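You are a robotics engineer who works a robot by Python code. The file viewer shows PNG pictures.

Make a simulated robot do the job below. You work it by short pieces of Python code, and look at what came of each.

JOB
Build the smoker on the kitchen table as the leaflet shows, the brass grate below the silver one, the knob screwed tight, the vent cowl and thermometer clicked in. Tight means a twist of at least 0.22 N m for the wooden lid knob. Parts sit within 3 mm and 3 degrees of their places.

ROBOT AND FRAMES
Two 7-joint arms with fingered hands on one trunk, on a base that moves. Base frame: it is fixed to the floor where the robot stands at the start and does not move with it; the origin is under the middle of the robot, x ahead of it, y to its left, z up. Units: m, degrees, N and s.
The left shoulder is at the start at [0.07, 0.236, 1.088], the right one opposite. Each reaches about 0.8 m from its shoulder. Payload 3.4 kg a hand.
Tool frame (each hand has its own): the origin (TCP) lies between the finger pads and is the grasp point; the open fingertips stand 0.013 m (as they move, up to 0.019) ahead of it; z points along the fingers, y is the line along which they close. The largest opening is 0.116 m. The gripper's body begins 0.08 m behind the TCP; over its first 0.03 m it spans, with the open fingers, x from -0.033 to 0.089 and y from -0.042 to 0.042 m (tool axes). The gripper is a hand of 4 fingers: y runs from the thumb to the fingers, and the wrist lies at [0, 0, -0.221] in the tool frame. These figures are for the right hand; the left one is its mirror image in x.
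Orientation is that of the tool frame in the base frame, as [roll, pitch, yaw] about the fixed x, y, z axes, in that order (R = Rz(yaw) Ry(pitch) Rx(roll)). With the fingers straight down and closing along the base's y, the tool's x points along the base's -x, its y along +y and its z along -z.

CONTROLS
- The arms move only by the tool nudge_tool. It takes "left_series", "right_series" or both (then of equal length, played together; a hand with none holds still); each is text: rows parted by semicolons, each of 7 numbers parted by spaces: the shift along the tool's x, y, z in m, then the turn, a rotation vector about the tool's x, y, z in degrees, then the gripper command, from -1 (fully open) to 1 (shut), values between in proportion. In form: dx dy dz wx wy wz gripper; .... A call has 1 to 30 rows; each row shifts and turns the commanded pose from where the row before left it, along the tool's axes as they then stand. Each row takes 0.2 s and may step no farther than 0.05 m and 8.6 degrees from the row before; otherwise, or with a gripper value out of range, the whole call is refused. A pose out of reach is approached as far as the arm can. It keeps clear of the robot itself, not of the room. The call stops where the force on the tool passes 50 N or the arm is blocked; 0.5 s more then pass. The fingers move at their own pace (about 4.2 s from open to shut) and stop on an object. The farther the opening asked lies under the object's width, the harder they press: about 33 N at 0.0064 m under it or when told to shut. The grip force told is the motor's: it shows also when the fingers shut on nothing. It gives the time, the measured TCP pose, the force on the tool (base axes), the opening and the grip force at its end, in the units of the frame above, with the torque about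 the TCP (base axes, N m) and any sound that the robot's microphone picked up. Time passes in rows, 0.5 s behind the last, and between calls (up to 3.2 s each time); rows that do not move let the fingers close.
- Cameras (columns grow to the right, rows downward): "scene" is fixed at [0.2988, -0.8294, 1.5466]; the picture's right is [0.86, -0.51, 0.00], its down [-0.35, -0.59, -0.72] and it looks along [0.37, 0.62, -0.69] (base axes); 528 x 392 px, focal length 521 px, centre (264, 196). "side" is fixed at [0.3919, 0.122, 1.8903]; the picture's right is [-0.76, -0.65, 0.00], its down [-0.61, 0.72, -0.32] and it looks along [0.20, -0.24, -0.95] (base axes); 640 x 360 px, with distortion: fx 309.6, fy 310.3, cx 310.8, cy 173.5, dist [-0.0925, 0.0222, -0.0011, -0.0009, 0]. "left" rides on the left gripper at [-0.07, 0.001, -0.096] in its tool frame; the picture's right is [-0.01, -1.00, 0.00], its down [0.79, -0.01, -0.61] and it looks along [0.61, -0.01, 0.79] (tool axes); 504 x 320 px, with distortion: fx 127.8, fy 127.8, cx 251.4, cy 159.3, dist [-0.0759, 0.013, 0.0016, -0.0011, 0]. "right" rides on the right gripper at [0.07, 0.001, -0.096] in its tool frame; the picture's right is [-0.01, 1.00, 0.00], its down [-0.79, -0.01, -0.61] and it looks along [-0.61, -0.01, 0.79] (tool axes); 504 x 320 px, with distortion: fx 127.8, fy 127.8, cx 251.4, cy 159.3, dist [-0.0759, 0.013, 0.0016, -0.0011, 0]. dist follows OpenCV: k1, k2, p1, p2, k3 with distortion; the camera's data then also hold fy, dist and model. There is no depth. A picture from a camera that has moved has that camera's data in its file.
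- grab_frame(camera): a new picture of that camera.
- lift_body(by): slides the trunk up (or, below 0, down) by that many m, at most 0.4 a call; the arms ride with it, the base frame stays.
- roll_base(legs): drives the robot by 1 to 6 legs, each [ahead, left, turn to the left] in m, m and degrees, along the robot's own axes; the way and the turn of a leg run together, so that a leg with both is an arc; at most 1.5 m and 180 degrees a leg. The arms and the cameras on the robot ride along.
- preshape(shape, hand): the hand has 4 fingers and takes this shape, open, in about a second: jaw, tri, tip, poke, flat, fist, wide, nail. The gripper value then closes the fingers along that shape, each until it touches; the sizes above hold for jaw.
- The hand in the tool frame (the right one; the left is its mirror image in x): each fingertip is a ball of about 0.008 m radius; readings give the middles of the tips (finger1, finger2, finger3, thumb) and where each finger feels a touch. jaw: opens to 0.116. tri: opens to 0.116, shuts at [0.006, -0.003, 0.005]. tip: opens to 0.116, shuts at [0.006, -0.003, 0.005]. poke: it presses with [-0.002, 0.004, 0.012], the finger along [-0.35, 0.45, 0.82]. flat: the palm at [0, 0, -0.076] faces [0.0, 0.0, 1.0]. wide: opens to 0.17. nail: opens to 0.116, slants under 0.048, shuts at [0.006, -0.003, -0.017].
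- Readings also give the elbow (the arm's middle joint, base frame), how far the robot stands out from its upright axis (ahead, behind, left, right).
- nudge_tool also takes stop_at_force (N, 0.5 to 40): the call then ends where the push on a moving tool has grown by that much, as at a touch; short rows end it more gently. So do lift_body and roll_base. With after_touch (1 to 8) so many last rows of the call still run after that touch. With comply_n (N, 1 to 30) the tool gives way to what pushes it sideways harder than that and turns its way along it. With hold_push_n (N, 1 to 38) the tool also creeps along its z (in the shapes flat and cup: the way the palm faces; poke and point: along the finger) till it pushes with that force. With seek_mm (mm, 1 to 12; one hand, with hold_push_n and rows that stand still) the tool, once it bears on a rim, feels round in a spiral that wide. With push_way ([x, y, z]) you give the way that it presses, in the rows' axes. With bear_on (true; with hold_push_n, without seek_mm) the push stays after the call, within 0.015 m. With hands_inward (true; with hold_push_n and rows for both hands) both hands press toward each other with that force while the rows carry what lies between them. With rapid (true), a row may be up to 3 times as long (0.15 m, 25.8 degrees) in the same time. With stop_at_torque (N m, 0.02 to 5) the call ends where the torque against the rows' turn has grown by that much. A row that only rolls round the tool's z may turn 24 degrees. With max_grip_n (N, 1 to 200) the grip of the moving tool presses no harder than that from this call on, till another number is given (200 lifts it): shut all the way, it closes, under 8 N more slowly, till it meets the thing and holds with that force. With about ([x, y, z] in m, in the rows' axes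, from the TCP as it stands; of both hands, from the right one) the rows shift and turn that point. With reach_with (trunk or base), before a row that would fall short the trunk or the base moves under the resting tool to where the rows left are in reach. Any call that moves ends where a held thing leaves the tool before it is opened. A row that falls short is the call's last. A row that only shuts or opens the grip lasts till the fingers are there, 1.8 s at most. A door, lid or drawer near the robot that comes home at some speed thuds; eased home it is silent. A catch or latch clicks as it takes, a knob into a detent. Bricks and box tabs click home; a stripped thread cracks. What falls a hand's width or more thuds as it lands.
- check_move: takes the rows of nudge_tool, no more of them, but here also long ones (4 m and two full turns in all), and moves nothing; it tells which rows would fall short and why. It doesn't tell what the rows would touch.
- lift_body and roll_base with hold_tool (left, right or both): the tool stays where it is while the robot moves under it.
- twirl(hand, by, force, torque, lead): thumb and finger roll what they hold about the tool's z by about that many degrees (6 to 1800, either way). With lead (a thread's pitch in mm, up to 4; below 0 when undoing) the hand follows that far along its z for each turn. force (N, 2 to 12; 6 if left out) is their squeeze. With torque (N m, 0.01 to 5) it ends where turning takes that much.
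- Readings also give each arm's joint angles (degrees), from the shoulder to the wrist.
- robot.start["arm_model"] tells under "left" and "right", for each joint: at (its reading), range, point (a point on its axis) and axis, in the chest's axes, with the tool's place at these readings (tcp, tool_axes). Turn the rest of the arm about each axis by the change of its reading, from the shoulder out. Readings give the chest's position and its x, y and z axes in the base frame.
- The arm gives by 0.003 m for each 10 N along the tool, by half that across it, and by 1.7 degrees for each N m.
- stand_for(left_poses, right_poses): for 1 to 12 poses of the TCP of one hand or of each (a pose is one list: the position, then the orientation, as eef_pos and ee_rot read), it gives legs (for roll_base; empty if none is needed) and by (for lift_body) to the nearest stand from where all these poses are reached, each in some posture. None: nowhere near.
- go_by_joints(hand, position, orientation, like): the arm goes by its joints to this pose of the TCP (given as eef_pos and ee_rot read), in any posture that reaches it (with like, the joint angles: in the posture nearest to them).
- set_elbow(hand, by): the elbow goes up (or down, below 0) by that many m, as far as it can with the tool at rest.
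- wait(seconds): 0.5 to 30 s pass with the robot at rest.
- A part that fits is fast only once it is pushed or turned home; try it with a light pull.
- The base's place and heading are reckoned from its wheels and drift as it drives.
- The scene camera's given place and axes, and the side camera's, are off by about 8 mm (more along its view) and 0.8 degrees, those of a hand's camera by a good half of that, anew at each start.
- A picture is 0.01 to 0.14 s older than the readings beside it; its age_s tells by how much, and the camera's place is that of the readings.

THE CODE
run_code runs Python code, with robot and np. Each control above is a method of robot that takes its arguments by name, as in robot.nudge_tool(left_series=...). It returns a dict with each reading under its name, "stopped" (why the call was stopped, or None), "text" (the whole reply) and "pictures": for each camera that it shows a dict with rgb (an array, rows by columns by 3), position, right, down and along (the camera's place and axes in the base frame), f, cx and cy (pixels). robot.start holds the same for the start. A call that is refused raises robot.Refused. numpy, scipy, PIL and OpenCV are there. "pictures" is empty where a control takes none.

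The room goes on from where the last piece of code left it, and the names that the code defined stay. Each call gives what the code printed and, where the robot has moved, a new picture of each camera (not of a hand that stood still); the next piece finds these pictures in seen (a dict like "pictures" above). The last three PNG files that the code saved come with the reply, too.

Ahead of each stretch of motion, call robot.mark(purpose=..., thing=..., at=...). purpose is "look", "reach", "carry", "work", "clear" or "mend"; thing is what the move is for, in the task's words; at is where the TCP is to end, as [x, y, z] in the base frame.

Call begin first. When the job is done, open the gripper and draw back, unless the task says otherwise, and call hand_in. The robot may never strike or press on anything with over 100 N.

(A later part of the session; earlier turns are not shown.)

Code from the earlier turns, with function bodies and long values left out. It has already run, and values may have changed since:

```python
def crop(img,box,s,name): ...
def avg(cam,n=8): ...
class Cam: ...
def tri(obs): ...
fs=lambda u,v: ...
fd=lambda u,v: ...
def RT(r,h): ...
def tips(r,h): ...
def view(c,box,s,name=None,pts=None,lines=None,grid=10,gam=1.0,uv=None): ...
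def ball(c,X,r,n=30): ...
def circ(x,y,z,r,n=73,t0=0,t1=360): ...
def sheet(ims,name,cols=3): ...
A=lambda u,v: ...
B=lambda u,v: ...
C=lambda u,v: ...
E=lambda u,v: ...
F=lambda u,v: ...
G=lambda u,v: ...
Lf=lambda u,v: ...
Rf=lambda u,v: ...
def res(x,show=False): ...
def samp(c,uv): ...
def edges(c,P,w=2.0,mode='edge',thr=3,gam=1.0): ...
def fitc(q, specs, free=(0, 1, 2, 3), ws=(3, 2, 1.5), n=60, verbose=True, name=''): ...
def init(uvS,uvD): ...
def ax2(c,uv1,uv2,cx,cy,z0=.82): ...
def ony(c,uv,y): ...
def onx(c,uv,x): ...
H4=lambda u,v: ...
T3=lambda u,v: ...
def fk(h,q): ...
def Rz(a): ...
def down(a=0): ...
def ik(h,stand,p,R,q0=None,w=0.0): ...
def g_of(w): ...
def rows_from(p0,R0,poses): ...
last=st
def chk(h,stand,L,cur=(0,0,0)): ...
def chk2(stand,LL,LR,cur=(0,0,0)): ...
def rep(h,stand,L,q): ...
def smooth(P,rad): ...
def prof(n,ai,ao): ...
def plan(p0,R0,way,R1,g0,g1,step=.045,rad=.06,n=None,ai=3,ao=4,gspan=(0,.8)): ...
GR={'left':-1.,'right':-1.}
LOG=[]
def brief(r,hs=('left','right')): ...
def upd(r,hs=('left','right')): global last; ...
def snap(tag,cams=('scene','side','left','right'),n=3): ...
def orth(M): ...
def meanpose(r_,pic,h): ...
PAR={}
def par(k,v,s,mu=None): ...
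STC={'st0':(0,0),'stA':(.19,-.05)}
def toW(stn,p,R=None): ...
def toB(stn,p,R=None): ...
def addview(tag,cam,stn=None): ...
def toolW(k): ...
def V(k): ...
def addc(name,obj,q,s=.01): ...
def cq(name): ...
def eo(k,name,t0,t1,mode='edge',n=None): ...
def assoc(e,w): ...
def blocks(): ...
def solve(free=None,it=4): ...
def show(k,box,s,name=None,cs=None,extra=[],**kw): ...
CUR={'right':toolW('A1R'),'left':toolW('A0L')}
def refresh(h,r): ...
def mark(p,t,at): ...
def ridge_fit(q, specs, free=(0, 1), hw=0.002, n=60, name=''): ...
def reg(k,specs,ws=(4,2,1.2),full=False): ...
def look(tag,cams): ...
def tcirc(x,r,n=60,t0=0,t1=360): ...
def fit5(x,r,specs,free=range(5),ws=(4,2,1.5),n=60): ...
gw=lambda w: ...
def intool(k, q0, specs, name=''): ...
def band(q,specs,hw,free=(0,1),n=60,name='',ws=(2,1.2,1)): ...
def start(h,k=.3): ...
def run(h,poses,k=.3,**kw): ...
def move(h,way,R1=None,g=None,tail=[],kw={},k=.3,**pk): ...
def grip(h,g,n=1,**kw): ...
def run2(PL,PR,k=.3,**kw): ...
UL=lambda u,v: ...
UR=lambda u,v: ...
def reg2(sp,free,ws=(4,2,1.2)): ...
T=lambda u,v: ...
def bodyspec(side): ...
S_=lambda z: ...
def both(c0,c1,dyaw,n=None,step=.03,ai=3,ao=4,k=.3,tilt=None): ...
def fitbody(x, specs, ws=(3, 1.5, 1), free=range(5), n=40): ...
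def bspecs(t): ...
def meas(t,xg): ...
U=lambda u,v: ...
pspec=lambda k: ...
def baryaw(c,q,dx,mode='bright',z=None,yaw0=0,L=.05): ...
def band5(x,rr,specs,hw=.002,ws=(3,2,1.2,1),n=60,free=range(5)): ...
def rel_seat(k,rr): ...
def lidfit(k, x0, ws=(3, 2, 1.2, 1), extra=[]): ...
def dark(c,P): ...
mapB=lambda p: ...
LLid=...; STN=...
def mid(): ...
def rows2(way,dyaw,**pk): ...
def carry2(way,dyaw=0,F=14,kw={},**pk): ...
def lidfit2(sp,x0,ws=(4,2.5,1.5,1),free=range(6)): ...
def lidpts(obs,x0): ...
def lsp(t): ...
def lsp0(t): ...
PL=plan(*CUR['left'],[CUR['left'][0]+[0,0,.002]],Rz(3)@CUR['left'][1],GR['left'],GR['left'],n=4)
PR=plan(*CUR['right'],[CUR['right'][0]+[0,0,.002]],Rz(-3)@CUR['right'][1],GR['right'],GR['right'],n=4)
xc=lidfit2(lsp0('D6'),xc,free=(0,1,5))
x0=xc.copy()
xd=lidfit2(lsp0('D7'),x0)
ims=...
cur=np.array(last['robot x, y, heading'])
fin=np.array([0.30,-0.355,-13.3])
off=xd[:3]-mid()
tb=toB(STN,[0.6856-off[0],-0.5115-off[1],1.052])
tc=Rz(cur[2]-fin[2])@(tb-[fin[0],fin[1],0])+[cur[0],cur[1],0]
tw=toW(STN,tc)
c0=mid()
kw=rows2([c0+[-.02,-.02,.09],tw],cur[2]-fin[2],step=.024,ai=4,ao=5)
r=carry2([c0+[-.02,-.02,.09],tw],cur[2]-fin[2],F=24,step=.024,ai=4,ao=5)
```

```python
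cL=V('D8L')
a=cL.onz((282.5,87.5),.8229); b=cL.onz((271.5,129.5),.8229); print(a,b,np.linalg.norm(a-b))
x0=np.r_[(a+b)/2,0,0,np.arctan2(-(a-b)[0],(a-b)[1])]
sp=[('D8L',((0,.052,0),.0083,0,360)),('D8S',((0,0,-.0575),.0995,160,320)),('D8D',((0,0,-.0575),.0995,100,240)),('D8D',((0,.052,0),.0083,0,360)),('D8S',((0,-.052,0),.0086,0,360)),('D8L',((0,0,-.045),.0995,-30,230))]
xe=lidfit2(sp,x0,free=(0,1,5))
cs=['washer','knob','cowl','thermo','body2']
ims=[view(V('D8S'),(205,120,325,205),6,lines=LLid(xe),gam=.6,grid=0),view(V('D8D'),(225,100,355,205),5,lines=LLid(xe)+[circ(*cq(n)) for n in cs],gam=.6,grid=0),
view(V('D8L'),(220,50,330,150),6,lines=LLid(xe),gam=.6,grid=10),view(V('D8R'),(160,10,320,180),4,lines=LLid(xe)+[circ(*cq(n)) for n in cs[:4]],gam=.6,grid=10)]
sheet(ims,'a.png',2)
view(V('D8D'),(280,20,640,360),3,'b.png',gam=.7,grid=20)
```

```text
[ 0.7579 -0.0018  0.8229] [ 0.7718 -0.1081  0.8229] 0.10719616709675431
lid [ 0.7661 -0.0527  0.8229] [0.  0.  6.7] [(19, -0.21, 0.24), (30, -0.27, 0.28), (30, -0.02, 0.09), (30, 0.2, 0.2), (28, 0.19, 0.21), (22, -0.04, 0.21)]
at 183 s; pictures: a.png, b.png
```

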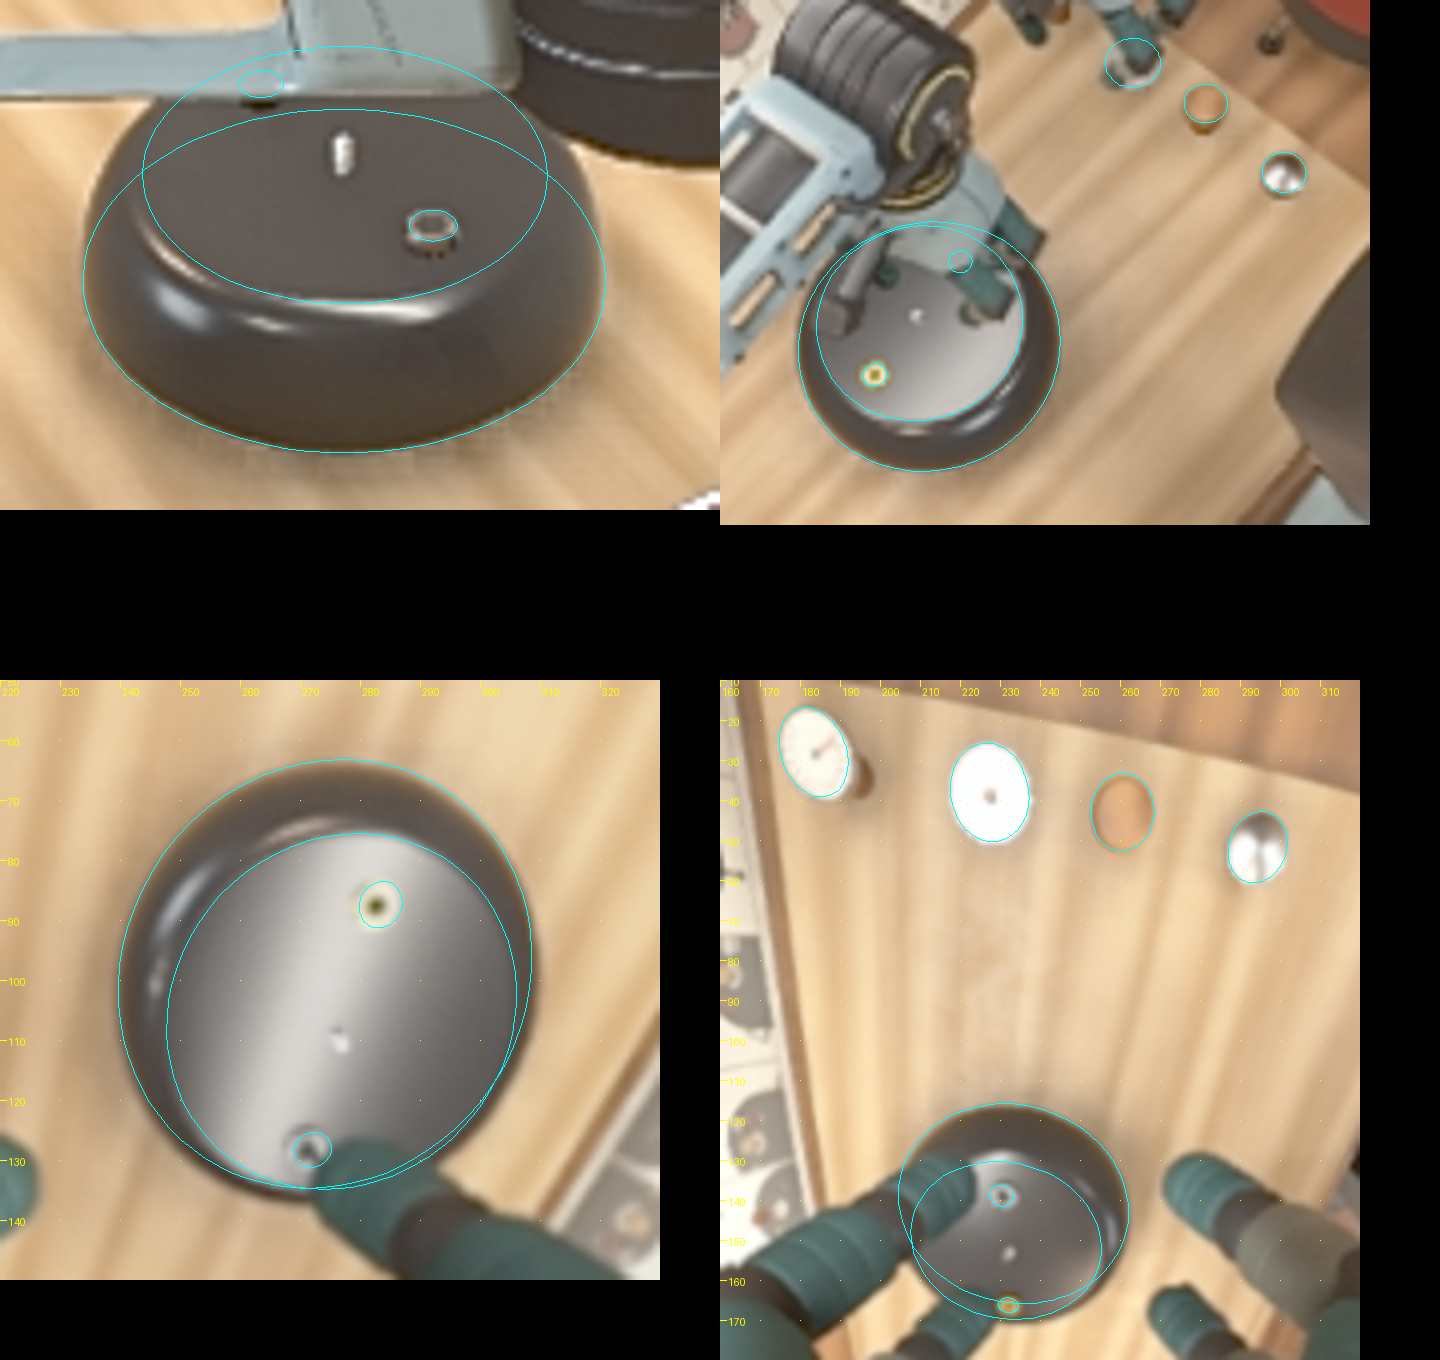

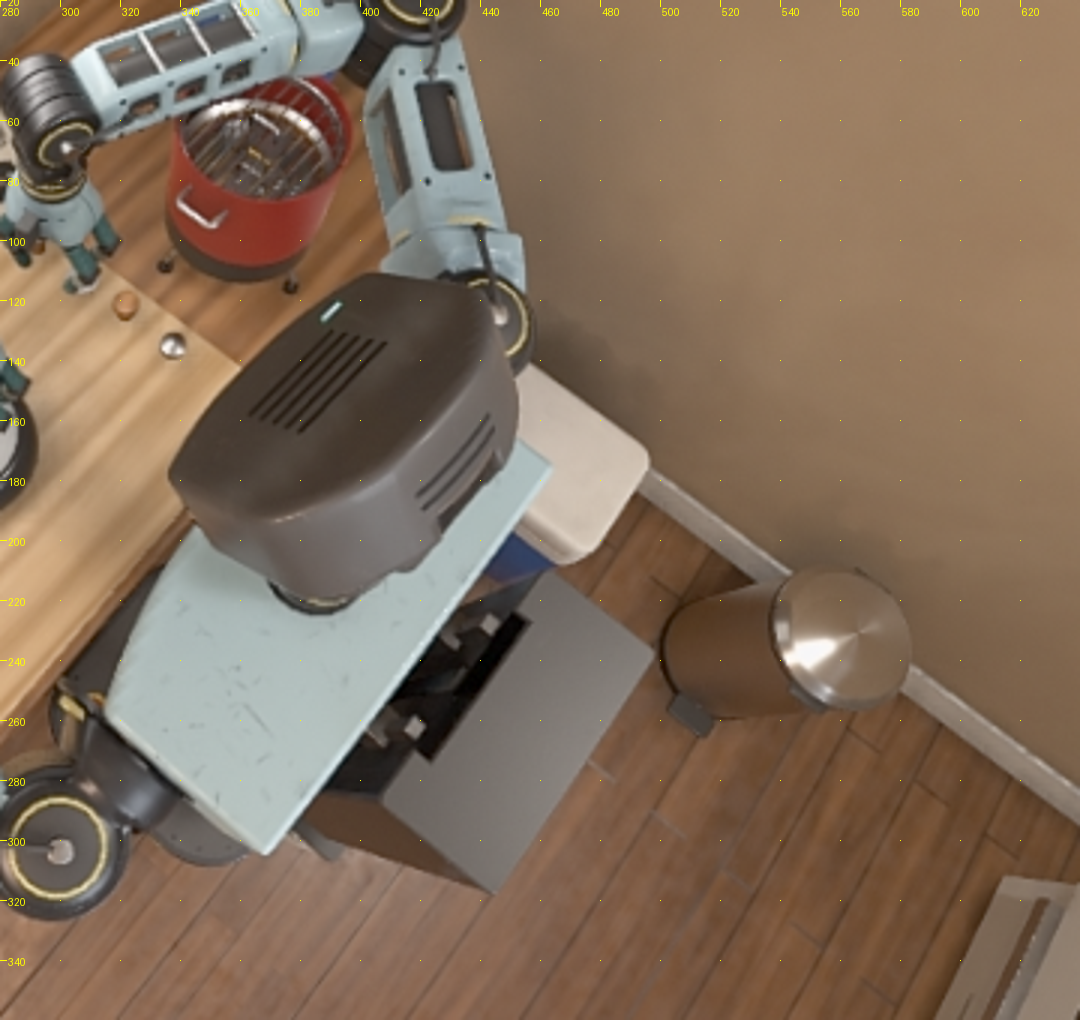

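```python
cS=V('D8S'); cD=V('D8D')
view(cS,(0,150,260,392),4,'a.png',gam=.6,grid=20)
for uv in [(150,287),(161,287),(163,280)]: print('leg foot',cS.onz(uv,0))
for z in (.15,.2,.25,.3):
    print(z,[np.round(cS.onz(uv,z)[:2]-[.31,-.057],3) for uv in [(135,292),(165,300),(215,382),(75,320)]],[np.round(cD.onz(uv,z)[:2]-[.31,-.057],3) for uv in [(345,307),(322,295)]])
print(robot.start['text'][:1500])
```

```text
leg foot [0.5294 0.3344 0.    ]
leg foot [0.5634 0.3142 0.    ]
leg foot [0.5819 0.3393 0.    ]
0.15 [array([0.148, 0.285]), array([0.219, 0.207]), array([ 0.231, -0.118]), array([-0.048,  0.281])] [array([-0.165,  0.2  ]), array([-0.034,  0.232])]
0.2 [array([0.143, 0.247]), array([0.211, 0.173]), array([ 0.223, -0.141]), array([-0.047,  0.243])] [array([-0.158,  0.2  ]), array([-0.031,  0.23 ])]
0.25 [array([0.137, 0.21 ]), array([0.203, 0.138]), array([ 0.214, -0.165]), array([-0.045,  0.206])] [array([-0.151,  0.199]), array([-0.028,  0.229])]
0.3 [array([0.131, 0.172]), array([0.195, 0.103]), array([ 0.205, -0.188]), array([-0.044,  0.168])] [array([-0.143,  0.198]), array([-0.024,  0.227])]
clock: 0.0
left_eef_pos: [0.4108, -0.036, 1.0989]
left_ee_rot: [179.9, 0.0, 180.0]
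left_ft_force: [-0.5, 0.6, -0.3]
left_ft_torque: [0.03, -0.01, 0.01]
left_grip_width: 0.1156
left_finger_force: 0.0
left_shape: jaw
left_fingertips: [[-0.0197, 0.0656, 0.0049], [0.0191, 0.0655, 0.0043], [0.0191, -0.0667, 0.0047], [-0.0187, -0.0663, 0.0048]]
left_joint angles: [110.0, 4.1, -70.8, 75.7, -74.4, 113.9, -11.7]
left_elbow: [0.3294, 0.2308, 1.1913]
right_eef_pos: [0.2935, -0.3725, 1.0669]
right_ee_rot: [179.9, -0.2, -179.9]
right_ft_force: [0.1, -0.3, 0.3]
right_ft_torque: [-0.03, 0.01, -0.01]
right_grip_width: 0.1159
right_finger_force: 0.1
right_shape: jaw
right_fingertips: [[0.0195, 0.0662, 0.0046], [-0.0194, 0.0661, 0.005], [-0.0193, -0.0663, 0.005], [0.019, -0.0655, 0.0046]]
right_joint angles: [36.0, 120.0, -7.7, 122.8, -52.0, 101.1, 114.8]
right_elbow: [0.0128, -0.4765, 1.2096]
trunk travel left (down, up): [-0.594, 0.346]
robot x, y, heading: [-0.0006, -0.0008, 0.3]
stands out: [0.505, 0.263, 0.298, 0.552]
chest position: [0.002, -0.0029, 1.0876]
chest axes: [[1.0, 0.0, -0.0019], [0.0, 1.0, 0.0015], [0.0019, -0.0015, 1.0]]
at 183 s; pictures: a.png
```

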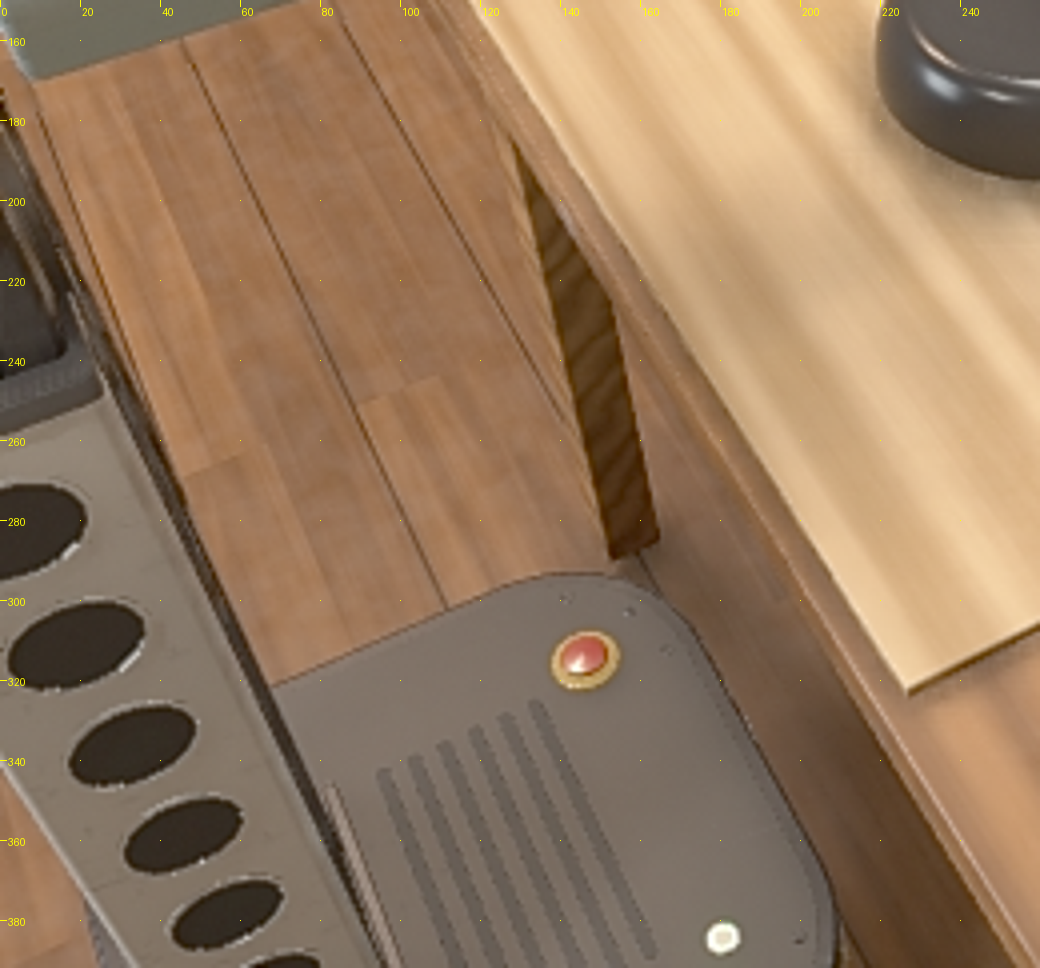

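```python
lidB=toB(STN,xe[:3]); bodyB=toB(STN,[.6856,-.5115,1.009]); psi=np.degrees(xe[5])
def pickstand(f):
    rel=Rz(-f[2])@np.r_[bodyB[:2]-f[:2],0]; h0=f[2]+psi
    return np.r_[(lidB-Rz(h0)@rel)[:2],h0],rel
def elb(S,W,sw):
    L1,L2=.273,.305; d=np.linalg.norm(W-S); u=(W-S)/d; a=(L1**2-L2**2+d*d)/(2*d); rr=np.sqrt(max(L1**2-a*a,0))
    o=np.cross(u,[0,0,1.]); o/=np.linalg.norm(o); v=np.cross(o,u); return S+a*u+rr*(o*np.cos(sw)+v*np.sin(sw))
for hf in(-5,-13,-20,-27):
  for xf,yf in((.29,-.36),(.26,-.36),(.26,-.33),(.29,-.33)):
    f=np.array([xf,yf,hf]); p,rel=pickstand(f)
    cl=min(np.linalg.norm((Rz(p[2])@[a,.155,0])[:2]+p[:2]-[.53,.32])-.075 for a in np.linspace(0,.14,8))
    S=np.r_[p[:2],1.15]+Rz(p[2])@[.07,-.236,0]; W=np.r_[lidB[:2],.994]+Rz(psi)@[0,-.119,0]; E=elb(S,W,0)
    ce=np.hypot(np.linalg.norm(E[:2]-bodyB[:2])-.1,E[2]-1.009)
    SL=np.r_[f[:2],1.17]+Rz(hf)@[.07,.236,0]
    qL,eL,PL_=ik('left',(*p,1.15),np.r_[lidB[:2],.773]+Rz(psi)@[0,.119,0],down(90+psi),last['left_joint angles'])
    qR,eR,PR_=ik('right',(*p,1.15),np.r_[lidB[:2],.773]+Rz(psi)@[0,-.119,0],down(90+psi),last['right_joint angles'])
    print(f,'pick',p.round(3),'leg',round(cl,3),'elbow',E.round(2),round(ce,3),'thermo d',round(np.linalg.norm([.8825,-.335,1.026]-SL),3),qL.round(),qR.round(),round(eL+eR,1))
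```

```text
[ 0.29 -0.36 -5.  ] pick [0.356 0.051 1.699] leg 0.041 elbow [ 0.59 -0.4   1.08] 0.091 thermo d 0.561 [  77.   15. -103.   94. -104.   75.   87.] [  71.   58.  -96.  109. -107.   72.   48.] 0.0
[ 0.26 -0.36 -5.  ] pick [0.326 0.048 1.699] leg 0.057 elbow [ 0.58 -0.38  1.08] 0.101 thermo d 0.588 [  77.   14. -102.   87. -102.   74.   81.] [  73.   54.  -96.  101. -104.   72.   45.] 0.0
[ 0.26 -0.33 -5.  ] pick [0.323 0.078 1.699] leg 0.035 elbow [ 0.56 -0.37  1.08] 0.12 thermo d 0.599 [  76.    8. -102.   81. -102.   75.   81.] [  72.   58.  -95.  100. -104.   72.   40.] 0.0
[ 0.29 -0.33 -5.  ] pick [0.353 0.081 1.699] leg 0.015 elbow [ 0.57 -0.38  1.08] 0.109 thermo d 0.572 [  76.    9. -103.   88. -103.   75.   87.] [  70.   62.  -95.  107. -106.   72.   43.] 0.0
[  0.29  -0.36 -13.  ] pick [ 0.356  0.051 -6.301] leg 0.056 elbow [ 0.58 -0.39  1.08] 0.1 thermo d 0.528 [  76.   26. -103.  103. -107.   75.   93.] [  74.   45.  -98.  100. -105.   73.   45.] 0.0
[  0.26  -0.36 -13.  ] pick [ 0.326  0.048 -6.301] leg 0.067 elbow [ 0.56 -0.37  1.08] 0.113 thermo d 0.555 [  76.   26. -102.   97. -105.   74.   87.] [  75.   40.  -98.   92. -102.   73.   41.] 0.0
[  0.26  -0.33 -13.  ] pick [ 0.323  0.078 -6.301] leg 0.041 elbow [ 0.55 -0.35  1.08] 0.132 thermo d 0.566 [  77.   20. -102.   91. -103.   74.   88.] [  75.   44.  -97.   91. -102.   73.   37.] 0.0
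[  0.29  -0.33 -13.  ] pick [ 0.353  0.081 -6.301] leg 0.027 elbow [ 0.56 -0.37  1.08] 0.118 thermo d 0.539 [  77.   20. -103.   97. -105.   75.   93.] [  74.   49.  -97.   99. -104.   73.   40.] 0.0
[  0.29  -0.36 -20.  ] pick [  0.356   0.051 -13.301] leg 0.072 elbow [ 0.56 -0.37  1.08] 0.113 thermo d 0.5 [  75.   37. -102.  110. -109.   75.   97.] [  76.   34.  -99.   92. -103.   73.   41.] 0.0
[  0.26  -0.36 -20.  ] pick [  0.326   0.048 -13.301] leg 0.082 elbow [ 0.55 -0.36  1.08] 0.13 thermo d 0.526 [  75.   36. -101.  104. -107.   74.   92.] [  76.   28.  -99.   83. -100.   73.   37.] 0.0
[  0.26  -0.33 -20.  ] pick [  0.323   0.078 -13.301] leg 0.054 elbow [ 0.54 -0.34  1.08] 0.149 thermo d 0.537 [  76.   30. -101.   99. -105.   74.   92.] [  76.   32.  -98.   82. -100.   73.   33.] 0.0
[  0.29  -0.33 -20.  ] pick [  0.353   0.081 -13.301] leg 0.043 elbow [ 0.55 -0.35  1.08] 0.132 thermo d 0.511 [  76.   30. -102.  105. -107.   75.   98.] [  76.   37.  -99.   91. -102.   73.   37.] 0.0
[  0.29  -0.36 -27.  ] pick [  0.356   0.051 -20.301] leg 0.083 elbow [ 0.55 -0.35  1.08] 0.132 thermo d 0.472 [  72.   47. -100.  117. -112.   75.  101.] [  77.   22. -100.   83. -101.   74.   36.] 0.0
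[  0.26  -0.36 -27.  ] pick [  0.326   0.048 -20.301] leg 0.096 elbow [ 0.54 -0.33  1.08] 0.153 thermo d 0.499 [  73.   47.  -99.  112. -110.   75.   95.] [ 76.  16. -99.  73. -99.  74.  32.] 0.0
[  0.26  -0.33 -27.  ] pick [  0.323   0.078 -20.301] leg 0.07 elbow [ 0.52 -0.32  1.08] 0.172 thermo d 0.51 [  74.   41. -100.  107. -108.   74.   96.] [ 76.  19. -99.  72. -98.  74.  27.] 0.0
[  0.29  -0.33 -27.  ] pick [  0.353   0.081 -20.301] leg 0.056 elbow [ 0.54 -0.34  1.08] 0.151 thermo d 0.483 [  74.   41. -101.  112. -110.   75.  102.] [  76.   25.  -99.   82. -100.   73.   32.] 0.0
at 183 s; pictures: none, as the robot has not moved
```

```python
FIN=np.array([.265,-.34,-21.]); PK,rel=pickstand(FIN); print(PK,rel)
def legto(t,cur=None):
    cur=np.array(last['robot x, y, heading']) if cur is None else cur
    dh=t[2]-cur[2]; d=Rz(-(cur[2]+dh/2))@np.r_[np.array(t[:2])-cur[:2],0]/np.sinc(np.radians(dh)/2/np.pi)
    return [float(d[0]),float(d[1]),float(dh)]
mark('mend','lid',np.r_[xe[:2],.775]+Rz(psi)@[0,-.123,0])
r=robot.roll_base(legs=[legto(PK)]); upd(r,())
r=robot.lift_body(by=-0.074); upd(r)
par('stE',PAR['stD'],[.005,.005,.01],PAR['stD']); STC['stE']=(.3,-.35); STN='stE'; TG={'left':None,'right':None}
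for h in('left','right'): refresh(h,r)
look('E0',['scene','side','left','right'])
```

```text
[  0.3291   0.0682 -14.301 ] [ 0.4567 -0.0136  0.    ]
t 184.3 stopped: None
   {'robot x, y, heading': [0.3283, 0.0695, -14.3], 'chest position': [0.3331, 0.0678, 1.2247]}
t 185.7 stopped: None
  left {'eef_pos': [0.7058, -0.0141, 0.9824], 'ee_rot': [179.8, 0.3, -88.3], 'ft_force': [0.4, -0.1, -0.2], 'ft_torque': [0.0, -0.01, 0.01], 'grip_width': 0.0393, 'finger_force': 0.2, 'shape': 'tri', 'fingertips': [[-0.0188, 0.027, 0.0039], [0.0196, 0.0284, 0.005], [0.0192, -0.0269, 0.0039], [-0.0179, -0.0278, 0.0051]], 'joint angles': [101.6, 22.3, -91.6, 107.5, -78.9, 89.6, 101.1], 'elbow': [0.7248, 0.2908, 1.2018]}
  right {'eef_pos': [0.7001, -0.188, 0.9791], 'ee_rot': [-179.7, 0.2, -94.4], 'ft_force': [0.6, 0.4, 0.4], 'ft_torque': [0.0, -0.01, -0.01], 'grip_width': 0.0391, 'finger_force': 0.0, 'shape': 'wide', 'fingertips': [[0.0188, 0.0291, 0.0049], [-0.0194, 0.0268, 0.0037], [-0.0187, -0.0267, 0.0041], [0.0187, -0.0278, 0.0051]], 'joint angles': [103.8, 48.2, -95.9, 114.2, -80.2, 89.9, 55.5], 'elbow': [0.4837, -0.4058, 1.196]}
   {'robot x, y, heading': [0.3284, 0.0696, -14.3], 'chest position': [0.3311, 0.0664, 1.149]}
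  W left [ 0.703  -0.0096  0.9821] [179.8    0.33 -88.11]
  W right [ 0.6994 -0.183   0.9795] [-179.73    0.16  -94.27]
at 186 s; pictures: scene, right, left, side
```

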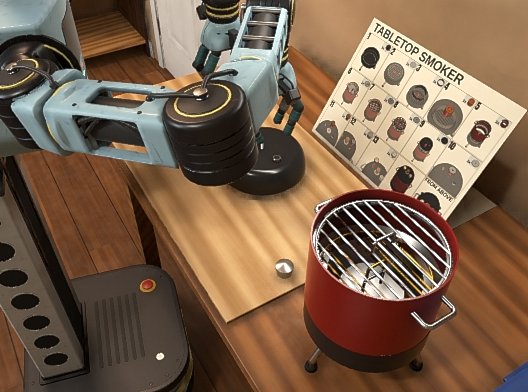

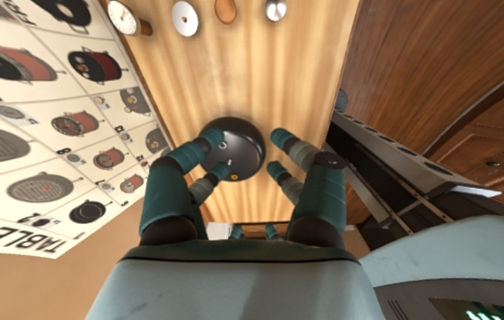

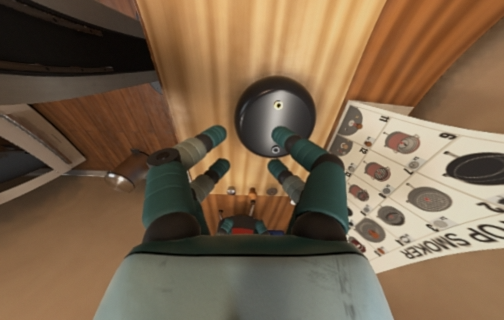

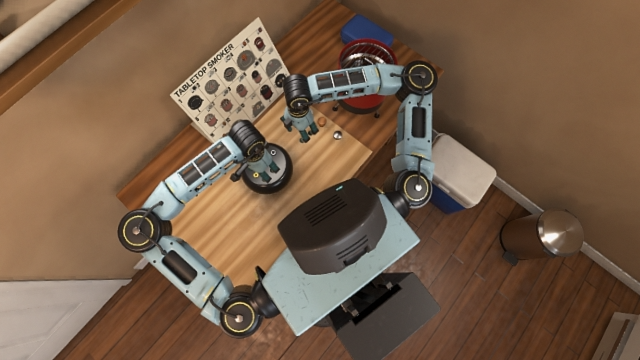

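```python
reg2({'E0R':[('washer',0,360),('thermo',0,360),('cowl',0,360)]},['stE','nE0R']); print(PAR['stE'])
for h in('left','right'): refresh(h,r)
sp=[('E0L',((0,.052,0),.0083,0,360)),('E0L',((0,-.052,0),.0086,0,360)),('E0L',((0,0,-.045),.0995,-30,230)),('E0R',((0,.052,0),.0083,0,360)),('E0R',((0,0,-.0575),.0995,150,300))]
xf_=lidfit2(sp,xe,free=(0,1,5))
def pair(tL,tR,**pk):
    a=[plan(*start(h),t[0],t[1],GR[h],GR[h] if len(t)<3 else t[2],**pk) for h,t in(('left',tL),('right',tR))]
    n=max(map(len,a)); pk={**pk,'n':n}
    return [plan(*start(h),t[0],t[1],GR[h],GR[h] if len(t)<3 else t[2],**pk) for h,t in(('left',tL),('right',tR))]
side=lambda x,d,z:np.r_[x[:2],z]+Rz(np.degrees(x[5]))@[0,d,0]
mark('mend','lid',side(xe,-.123,.774))
PL,PR=pair(([side(xe,.131,.88),side(xe,.131,.815)],down(90+psi)),([side(xe,-.131,.88),side(xe,-.131,.815)],down(90+psi)),step=.035)
r=run2(PL,PR)
look('E1',['scene','side','left','right'])
```

```text
E0R pose [ 0.7019 -0.1822  0.9794] n [ 0.0421 -0.0067 -0.0887 -0.096   0.471   0.1293]
[0.0016 0.0032 0.006 ]
  W left [ 0.7049 -0.0088  0.9821] [179.8    0.33 -87.93]
  W right [ 0.7018 -0.1822  0.9795] [-179.73    0.16  -94.09]
lid [ 0.767  -0.0522  0.8229] [0.   0.   7.52] [(17, -0.11, 0.41), (25, -0.47, 0.53), (16, -0.08, 0.2), (30, 0.2, 0.2), (28, -0.02, 0.18)]
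t 188.0 stopped: None
  left {'eef_pos': [0.753, 0.0733, 0.8137], 'ee_rot': [179.7, -0.1, -83.8], 'ft_force': [-0.2, 0.1, 0.2], 'ft_torque': [-0.01, 0.0, 0.04], 'grip_width': 0.0393, 'finger_force': 0.1, 'shape': 'tri', 'fingertips': [[-0.0188, 0.027, 0.0039], [0.0196, 0.0284, 0.005], [0.0192, -0.0269, 0.0039], [-0.0179, -0.0278, 0.0051]], 'joint angles': [85.5, 37.8, -105.5, 110.1, -99.7, 74.0, 94.7], 'elbow': [0.7179, 0.3643, 1.1225]}
  right {'eef_pos': [0.7809, -0.1895, 0.8138], 'ee_rot': [-180.0, -0.2, -83.7], 'ft_force': [-0.6, 0.2, -0.1], 'ft_torque': [-0.01, 0.0, -0.03], 'grip_width': 0.0385, 'finger_force': 0.0, 'shape': 'wide', 'fingertips': [[0.0186, 0.0282, 0.0055], [-0.0194, 0.0268, 0.0037], [-0.0187, -0.0267, 0.0041], [0.0187, -0.0278, 0.0051]], 'joint angles': [85.4, 33.0, -103.6, 88.1, -93.8, 73.9, 35.7], 'elbow': [0.543, -0.3565, 1.1221]}
   {"left joints allow a turn about the tool's z of": [260.0, -80.0], "right joints allow a turn about the tool's z of": [130.0, -200.0], 'robot x, y, heading': [0.3283, 0.0696, -14.3], 'chest position': [0.3327, 0.0673, 1.1488]}
  W left [0.752  0.0787 0.8132] [179.66  -0.05 -83.45]
  err mm [ 1.2  1.3 -1.8]
  W right [ 0.782  -0.1831  0.814 ] [179.9   -0.24 -83.45]
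  err mm [ 0.6 -0.3 -1. ]
at 188 s; pictures: scene, right, left, side
```

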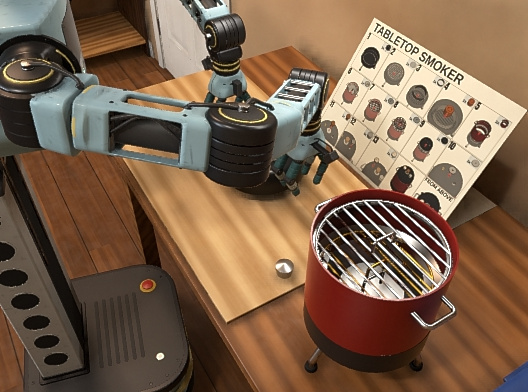

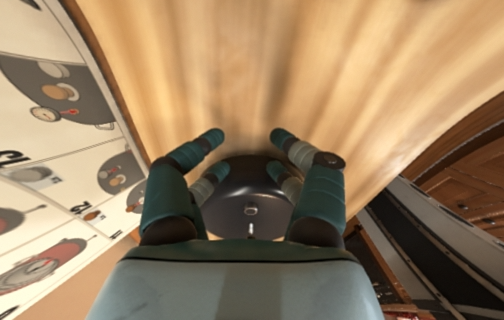

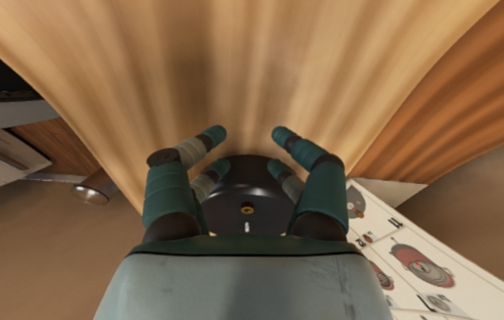

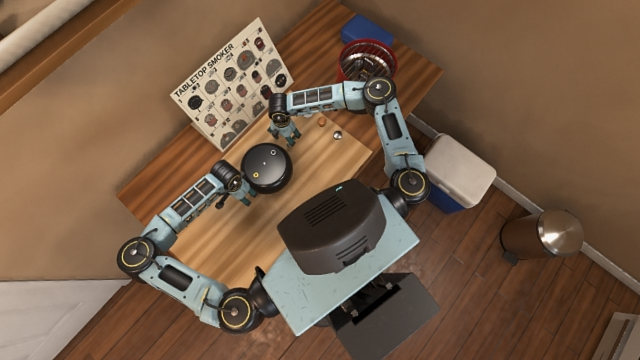

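```python
def lsp1(t): return [(t+'L',((0,.052,0),.0083,0,360)),(t+'L',((0,.052,0),.0038,0,360)),(t+'L',((0,0,-.0575),.0995,78,102)),(t+'R',((0,0,-.0575),.0995,258,282)),(t+'R',((0,-.052,0),.0086,0,360)),(t+'R',((0,-.052,0),.0056,0,360)),(t+'D',((0,0,-.0575),.0995,110,260)),(t+'D',((0,.052,0),.0083,0,360)),(t+'D',((0,-.052,0),.0086,0,360))]
xg=lidfit2(lsp1('E1'),xe,free=(0,1,5))
xg2=lidfit2(lsp1('E1')[:6],xg,free=(0,1,5)); xg3=lidfit2(lsp1('E1')[6:],xg,free=(0,1,5))
ims=[view(V('E1D'),(225,130,310,205),7,lines=LLid(xg),gam=.6,grid=0),
view(V('E1L'),(170,130,330,250),4.5,lines=LLid(xg),gam=.6,grid=10,pts=[np.r_[xg[:2],.8152],np.r_[xg[:2],.8292]]),view(V('E1R'),(170,130,330,250),4.5,lines=LLid(xg),gam=.6,grid=10,pts=[np.r_[xg[:2],.8152],np.r_[xg[:2],.8292]])]
sheet(ims,'a.png',2)
```

```text
lid [ 0.7653 -0.0537  0.8229] [0.   0.   5.98] [(30, -0.04, 0.29), (25, 0.21, 0.32), (30, -0.25, 0.25), (30, 0.01, 0.1), (30, 0.3, 0.3), (29, -0.1, 0.11), (30, -0.19, 0.29), (30, 0.15, 0.18), (21, 0.2, 0.4)]
lid [ 0.7651 -0.0538  0.8229] [0.   0.   6.16] [(30, -0.02, 0.28), (24, 0.2, 0.38), (30, -0.2, 0.2), (30, 0.0, 0.1), (30, 0.3, 0.3), (29, -0.0, 0.1)]
lid [ 0.7654 -0.0526  0.8229] [0.   0.   4.85] [(30, -0.22, 0.22), (27, 0.15, 0.17), (30, 0.11, 0.34)]
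at 188 s; pictures: a.png
```

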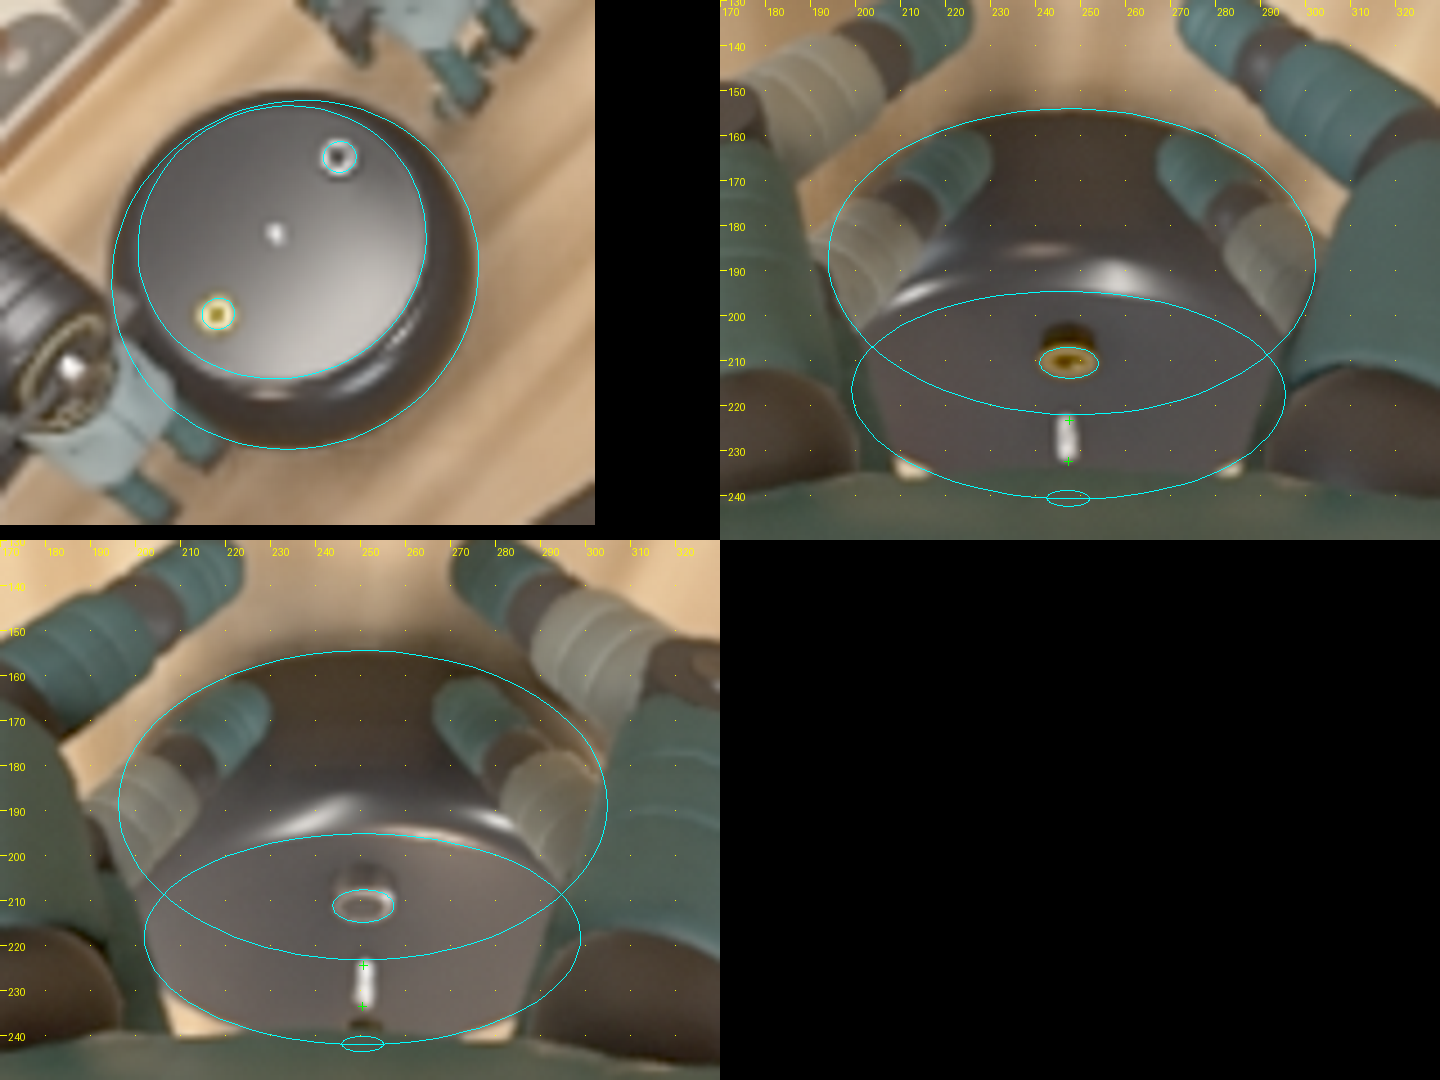

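```python
xg=np.array([.7652,-.0537,.8229,0,0,np.radians(6.2)]); psi=6.2
mark('reach','lid',side(xg,-.119,.774))
PL,PR=pair(([side(xg,.1275,.785),side(xg,.1245,.7742)],down(90+psi)),([side(xg,-.1275,.785),side(xg,-.1245,.7742)],down(90+psi)),step=.014,rad=.01)
r=run2(PL,PR)
dz=[0.7738-CUR[h][0][2] for h in('left','right')]
lat=[(Rz(-psi)@(CUR[h][0]-xg[:3]))[0] for h in('left','right')]; print(dz,lat)
if max(map(abs,dz))<.0025 and max(map(abs,lat))<.002:
    TG={'left':None,'right':None}
    P_=[[(CUR[h][0]+.7*(Rz(psi)@[-l,0,d]),CUR[h][1],GR[h])]*7 for h,l,d in zip(('left','right'),lat,dz)]
    r=run2(*P_,hands_inward=True,hold_push_n=26)
look('E2',['scene','side','left','right'])
xh=lidfit2([s for s in lsp0('E2') if s[0]!='E2S'],xg,free=(0,1,5))
```

```text
t 190.5 stopped: None
  left {'eef_pos': [0.7519, 0.0648, 0.7729], 'ee_rot': [-179.7, 0.2, -83.8], 'ft_force': [0.7, 0.2, 0.1], 'ft_torque': [0.04, 0.02, 0.02], 'grip_width': 0.0393, 'finger_force': 0.1, 'shape': 'tri', 'fingertips': [[-0.0188, 0.027, 0.0039], [0.0196, 0.0284, 0.005], [0.0192, -0.0269, 0.0039], [-0.0179, -0.0278, 0.0051]], 'joint angles': [82.2, 34.0, -108.9, 105.6, -103.6, 69.6, 95.7], 'elbow': [0.72, 0.3467, 1.1076]}
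  right {'eef_pos': [0.7797, -0.1844, 0.774], 'ee_rot': [-179.9, -0.1, -83.9], 'ft_force': [0.3, -0.6, -0.8], 'ft_torque': [0.0, 0.01, -0.02], 'grip_width': 0.0385, 'finger_force': 0.1, 'shape': 'wide', 'fingertips': [[0.0186, 0.0282, 0.0055], [-0.0194, 0.0268, 0.0037], [-0.0187, -0.0267, 0.0041], [0.0187, -0.0278, 0.0051]], 'joint angles': [81.3, 30.8, -105.2, 85.2, -96.6, 69.9, 36.0], 'elbow': [0.5465, -0.3522, 1.1059]}
   {"left joints allow a turn about the tool's z of": [260.0, -80.0], "right joints allow a turn about the tool's z of": [140.0, -200.0], 'robot x, y, heading': [0.3283, 0.0696, -14.3], 'chest position': [0.3326, 0.0673, 1.1489]}
  W left [0.7513 0.0706 0.7729] [-179.73    0.22  -83.49]
  err mm [-0.4  0.5 -1.3]
  W right [ 0.78   -0.1776  0.7742] [-179.99   -0.24  -83.53]
  err mm [ 1.3 -0.1 -0. ]
[np.float64(0.0008839398904969542), np.float64(-0.00035489625114715206)] [np.float64(-0.0003593062271639313), np.float64(0.0012855090663718596)]
t 192.3 stopped: None
  left {'eef_pos': [0.7524, 0.0591, 0.774], 'ee_rot': [-179.8, 0.8, -84.0], 'ft_force': [-4.4, 27.0, 4.6], 'mean force': [-3.1, 23.27, 3.14], 'ft_torque': [0.03, -0.02, -0.1], 'grip_width': 0.0392, 'finger_force': 0.1, 'shape': 'tri', 'fingertips': [[-0.0188, 0.027, 0.0039], [0.0193, 0.0291, 0.0049], [0.0193, -0.0277, 0.0053], [-0.0179, -0.0278, 0.0051]], 'touch': [None, [0.0236, 0.0279, 0.0052], [0.0227, -0.0259, 0.0047], None], 'joint angles': [82.0, 32.2, -108.5, 103.9, -103.0, 70.6, 95.7], 'elbow': [0.7203, 0.3388, 1.1053]}
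  right {'eef_pos': [0.7768, -0.1803, 0.7748], 'ee_rot': [-179.9, -0.9, -84.2], 'ft_force': [4.2, -23.9, 2.2], 'mean force': [2.68, -22.14, 2.07], 'ft_torque': [-0.07, -0.04, -0.05], 'grip_width': 0.0391, 'finger_force': 0.0, 'shape': 'wide', 'fingertips': [[0.0186, 0.0282, 0.0055], [-0.0194, 0.0282, 0.005], [-0.0192, -0.028, 0.0051], [0.0187, -0.0278, 0.0051]], 'touch': [None, [-0.0226, 0.026, 0.0046], [-0.0222, -0.0266, 0.0054], None], 'joint angles': [81.3, 30.2, -105.3, 85.6, -97.4, 70.3, 37.7], 'elbow': [0.5475, -0.3508, 1.1033]}
   {"left joints allow a turn about the tool's z of": [260.0, -80.0], "right joints allow a turn about the tool's z of": [130.0, -210.0], 'robot x, y, heading': [0.3283, 0.0696, -14.3], 'chest position': [0.3319, 0.0679, 1.1501]}
  W left [0.7518 0.0644 0.7733] [-179.79    0.82  -83.57]
  err mm [ 0.2 -6.2 -0.3]
  W right [ 0.7779 -0.1732  0.775 ] [-179.95   -1.    -83.92]
  err mm [-1.2  4.5  1.1]
lid [ 0.7655 -0.0548  0.8229] [0.   0.   5.12] [(27, -0.16, 0.16), (11, -0.28, 0.48), (27, -0.17, 0.27), (28, -0.04, 0.3), (30, -0.07, 0.37)]
at 192 s; pictures: scene, right, left, side
```

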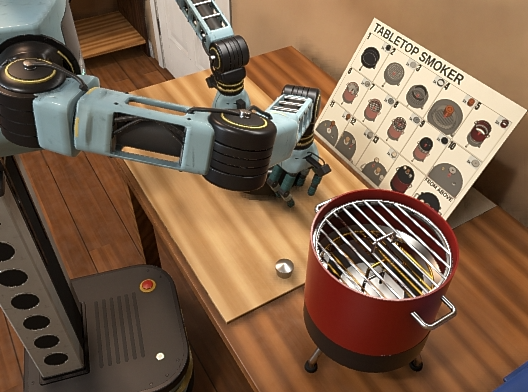

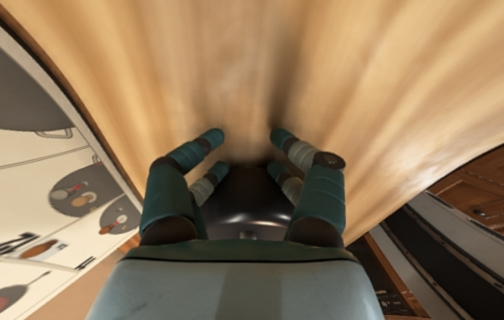

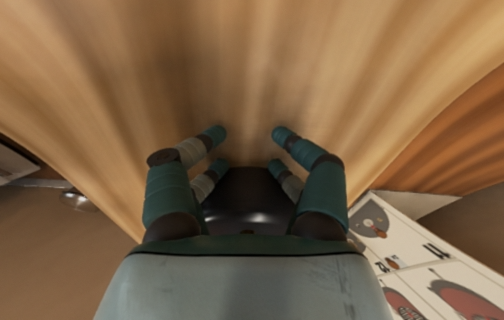

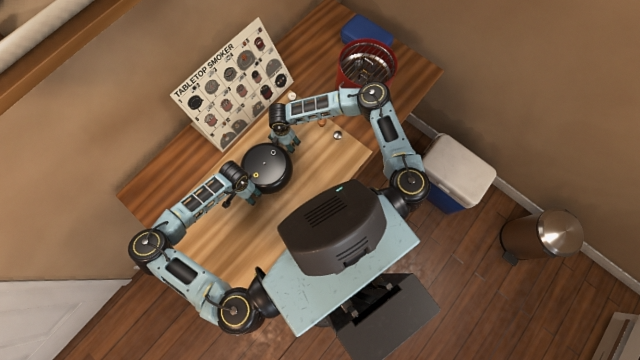

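```python
mark('carry','lid',[0.686,-0.63,1.018])
r=robot.lift_body(by=0.03); upd(r)
look('E3',['side','left','right'])
cur=np.array(last['robot x, y, heading'])
r=robot.roll_base(legs=[legto(cur+[-.04,-.055,-2])]); upd(r)
for h in('left','right'): refresh(h,r)
look('E4',['scene','side','left','right'])
import cv2
def slip(a,b):
    out=[]
    for s_,box in(('L',(232,160,266,236)),('R',(232,160,266,240))):
        A,B=[np.float32(V(t+s_).rgb).mean(-1) for t in(a,b)]
        for bx in((box[0],158,box[2],176),(box[0]-8,208,box[2]+8,box[3]-2)):
            T=cv2.resize(A[bx[1]:bx[3],bx[0]:bx[2]],None,fx=8,fy=8,interpolation=cv2.INTER_CUBIC); I=cv2.resize(B[bx[1]-6:bx[3]+6,bx[0]-6:bx[2]+6],None,fx=8,fy=8,interpolation=cv2.INTER_CUBIC)
            m=cv2.matchTemplate(I,T,cv2.TM_CCOEFF_NORMED); j=np.unravel_index(m.argmax(),m.shape); out.append((s_,(j[0]-48)/8,round(float(m.max()),2)))
    print('slip px',a,b,out)
slip('E2','E3'); slip('E3','E4')
sheet([view(V(t+s_),(200,150,300,245),4,gam=.6,grid=10) for s_ in'LR' for t in('E2','E3','E4')],'a.png',3)
```

```text
t 193.5 stopped: None
  left {'eef_pos': [0.753, 0.0573, 0.8002], 'ee_rot': [-179.9, 1.1, -83.8], 'ft_force': [-2.9, 23.0, -2.4], 'ft_torque': [0.18, -0.02, -0.11], 'grip_width': 0.0392, 'finger_force': 0.1, 'shape': 'tri', 'fingertips': [[-0.0188, 0.027, 0.0039], [0.0191, 0.0281, 0.0049], [0.0186, -0.0295, 0.0047], [-0.0179, -0.0278, 0.0051]], 'touch': [None, [0.0229, 0.0261, 0.0062], [0.0224, -0.0271, 0.0056], None], 'joint angles': [81.8, 32.0, -108.5, 103.9, -103.2, 70.8, 96.1], 'elbow': [0.7202, 0.338, 1.1355]}
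  right {'eef_pos': [0.7779, -0.1802, 0.8031], 'ee_rot': [-179.9, -0.9, -84.5], 'ft_force': [3.9, -22.9, -1.7], 'ft_torque': [-0.2, -0.03, -0.13], 'grip_width': 0.0395, 'finger_force': 0.0, 'shape': 'wide', 'fingertips': [[0.0186, 0.0282, 0.0055], [-0.0193, 0.0285, 0.0045], [-0.0193, -0.0291, 0.005], [0.0187, -0.0278, 0.0051]], 'touch': [None, [-0.0242, 0.0268, 0.005], [-0.0226, -0.0267, 0.0051], None], 'joint angles': [81.2, 30.4, -105.3, 86.0, -97.5, 70.2, 38.1], 'elbow': [0.5476, -0.3478, 1.1359]}
   {'robot x, y, heading': [0.3284, 0.0696, -14.3], 'chest position': [0.3335, 0.0666, 1.1787]}
t 196.2 stopped: None
  left {'eef_pos': [0.7132, -0.0121, 0.8009], 'ee_rot': [179.9, 0.8, -86.3], 'ft_force': [-2.7, 24.2, -2.9], 'ft_torque': [0.18, -0.05, 0.03], 'grip_width': 0.0397, 'finger_force': 0.0, 'shape': 'tri', 'fingertips': [[-0.0188, 0.027, 0.0039], [0.0191, 0.0281, 0.0049], [0.0189, -0.0287, 0.0053], [-0.0179, -0.0278, 0.0051]], 'touch': [None, [0.0233, 0.0261, 0.0049], [0.0225, -0.0254, 0.0049], None], 'joint angles': [81.8, 32.2, -108.4, 103.7, -102.9, 70.6, 95.3], 'elbow': [0.69, 0.2672, 1.1343]}
  right {'eef_pos': [0.7293, -0.2498, 0.802], 'ee_rot': [180.0, -0.7, -86.4], 'ft_force': [1.9, -22.7, -3.0], 'ft_torque': [-0.18, 0.03, -0.12], 'grip_width': 0.039, 'finger_force': 0.1, 'shape': 'wide', 'fingertips': [[0.0186, 0.0282, 0.0055], [-0.0186, 0.0282, 0.005], [-0.0184, -0.0285, 0.0045], [0.0187, -0.0278, 0.0051]], 'touch': [None, [-0.0239, 0.0264, 0.0059], [-0.023, -0.0268, 0.0043], None], 'joint angles': [81.2, 30.3, -105.3, 85.7, -97.4, 70.3, 38.0], 'elbow': [0.4951, -0.4152, 1.1338]}
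   {'robot x, y, heading': [0.2885, 0.0118, -16.2], 'chest position': [0.2925, 0.0123, 1.1803]}
  W left [ 0.7126 -0.0067  0.8006] [179.94   0.87 -85.93]
  W right [ 0.7306 -0.2443  0.8024] [179.93  -0.78 -86.1 ]
slip px E2 E3 [('L', np.float64(0.0), 0.95), ('L', np.float64(-0.375), 1.0), ('R', np.float64(5.625), 0.84), ('R', np.float64(-1.125), 1.0)]
slip px E3 E4 [('L', np.float64(0.0), 0.97), ('L', np.float64(-0.125), 0.97), ('R', np.float64(0.25), 0.91), ('R', np.float64(-0.125), 0.96)]
at 196 s; pictures: scene, right, left, side, a.png
```

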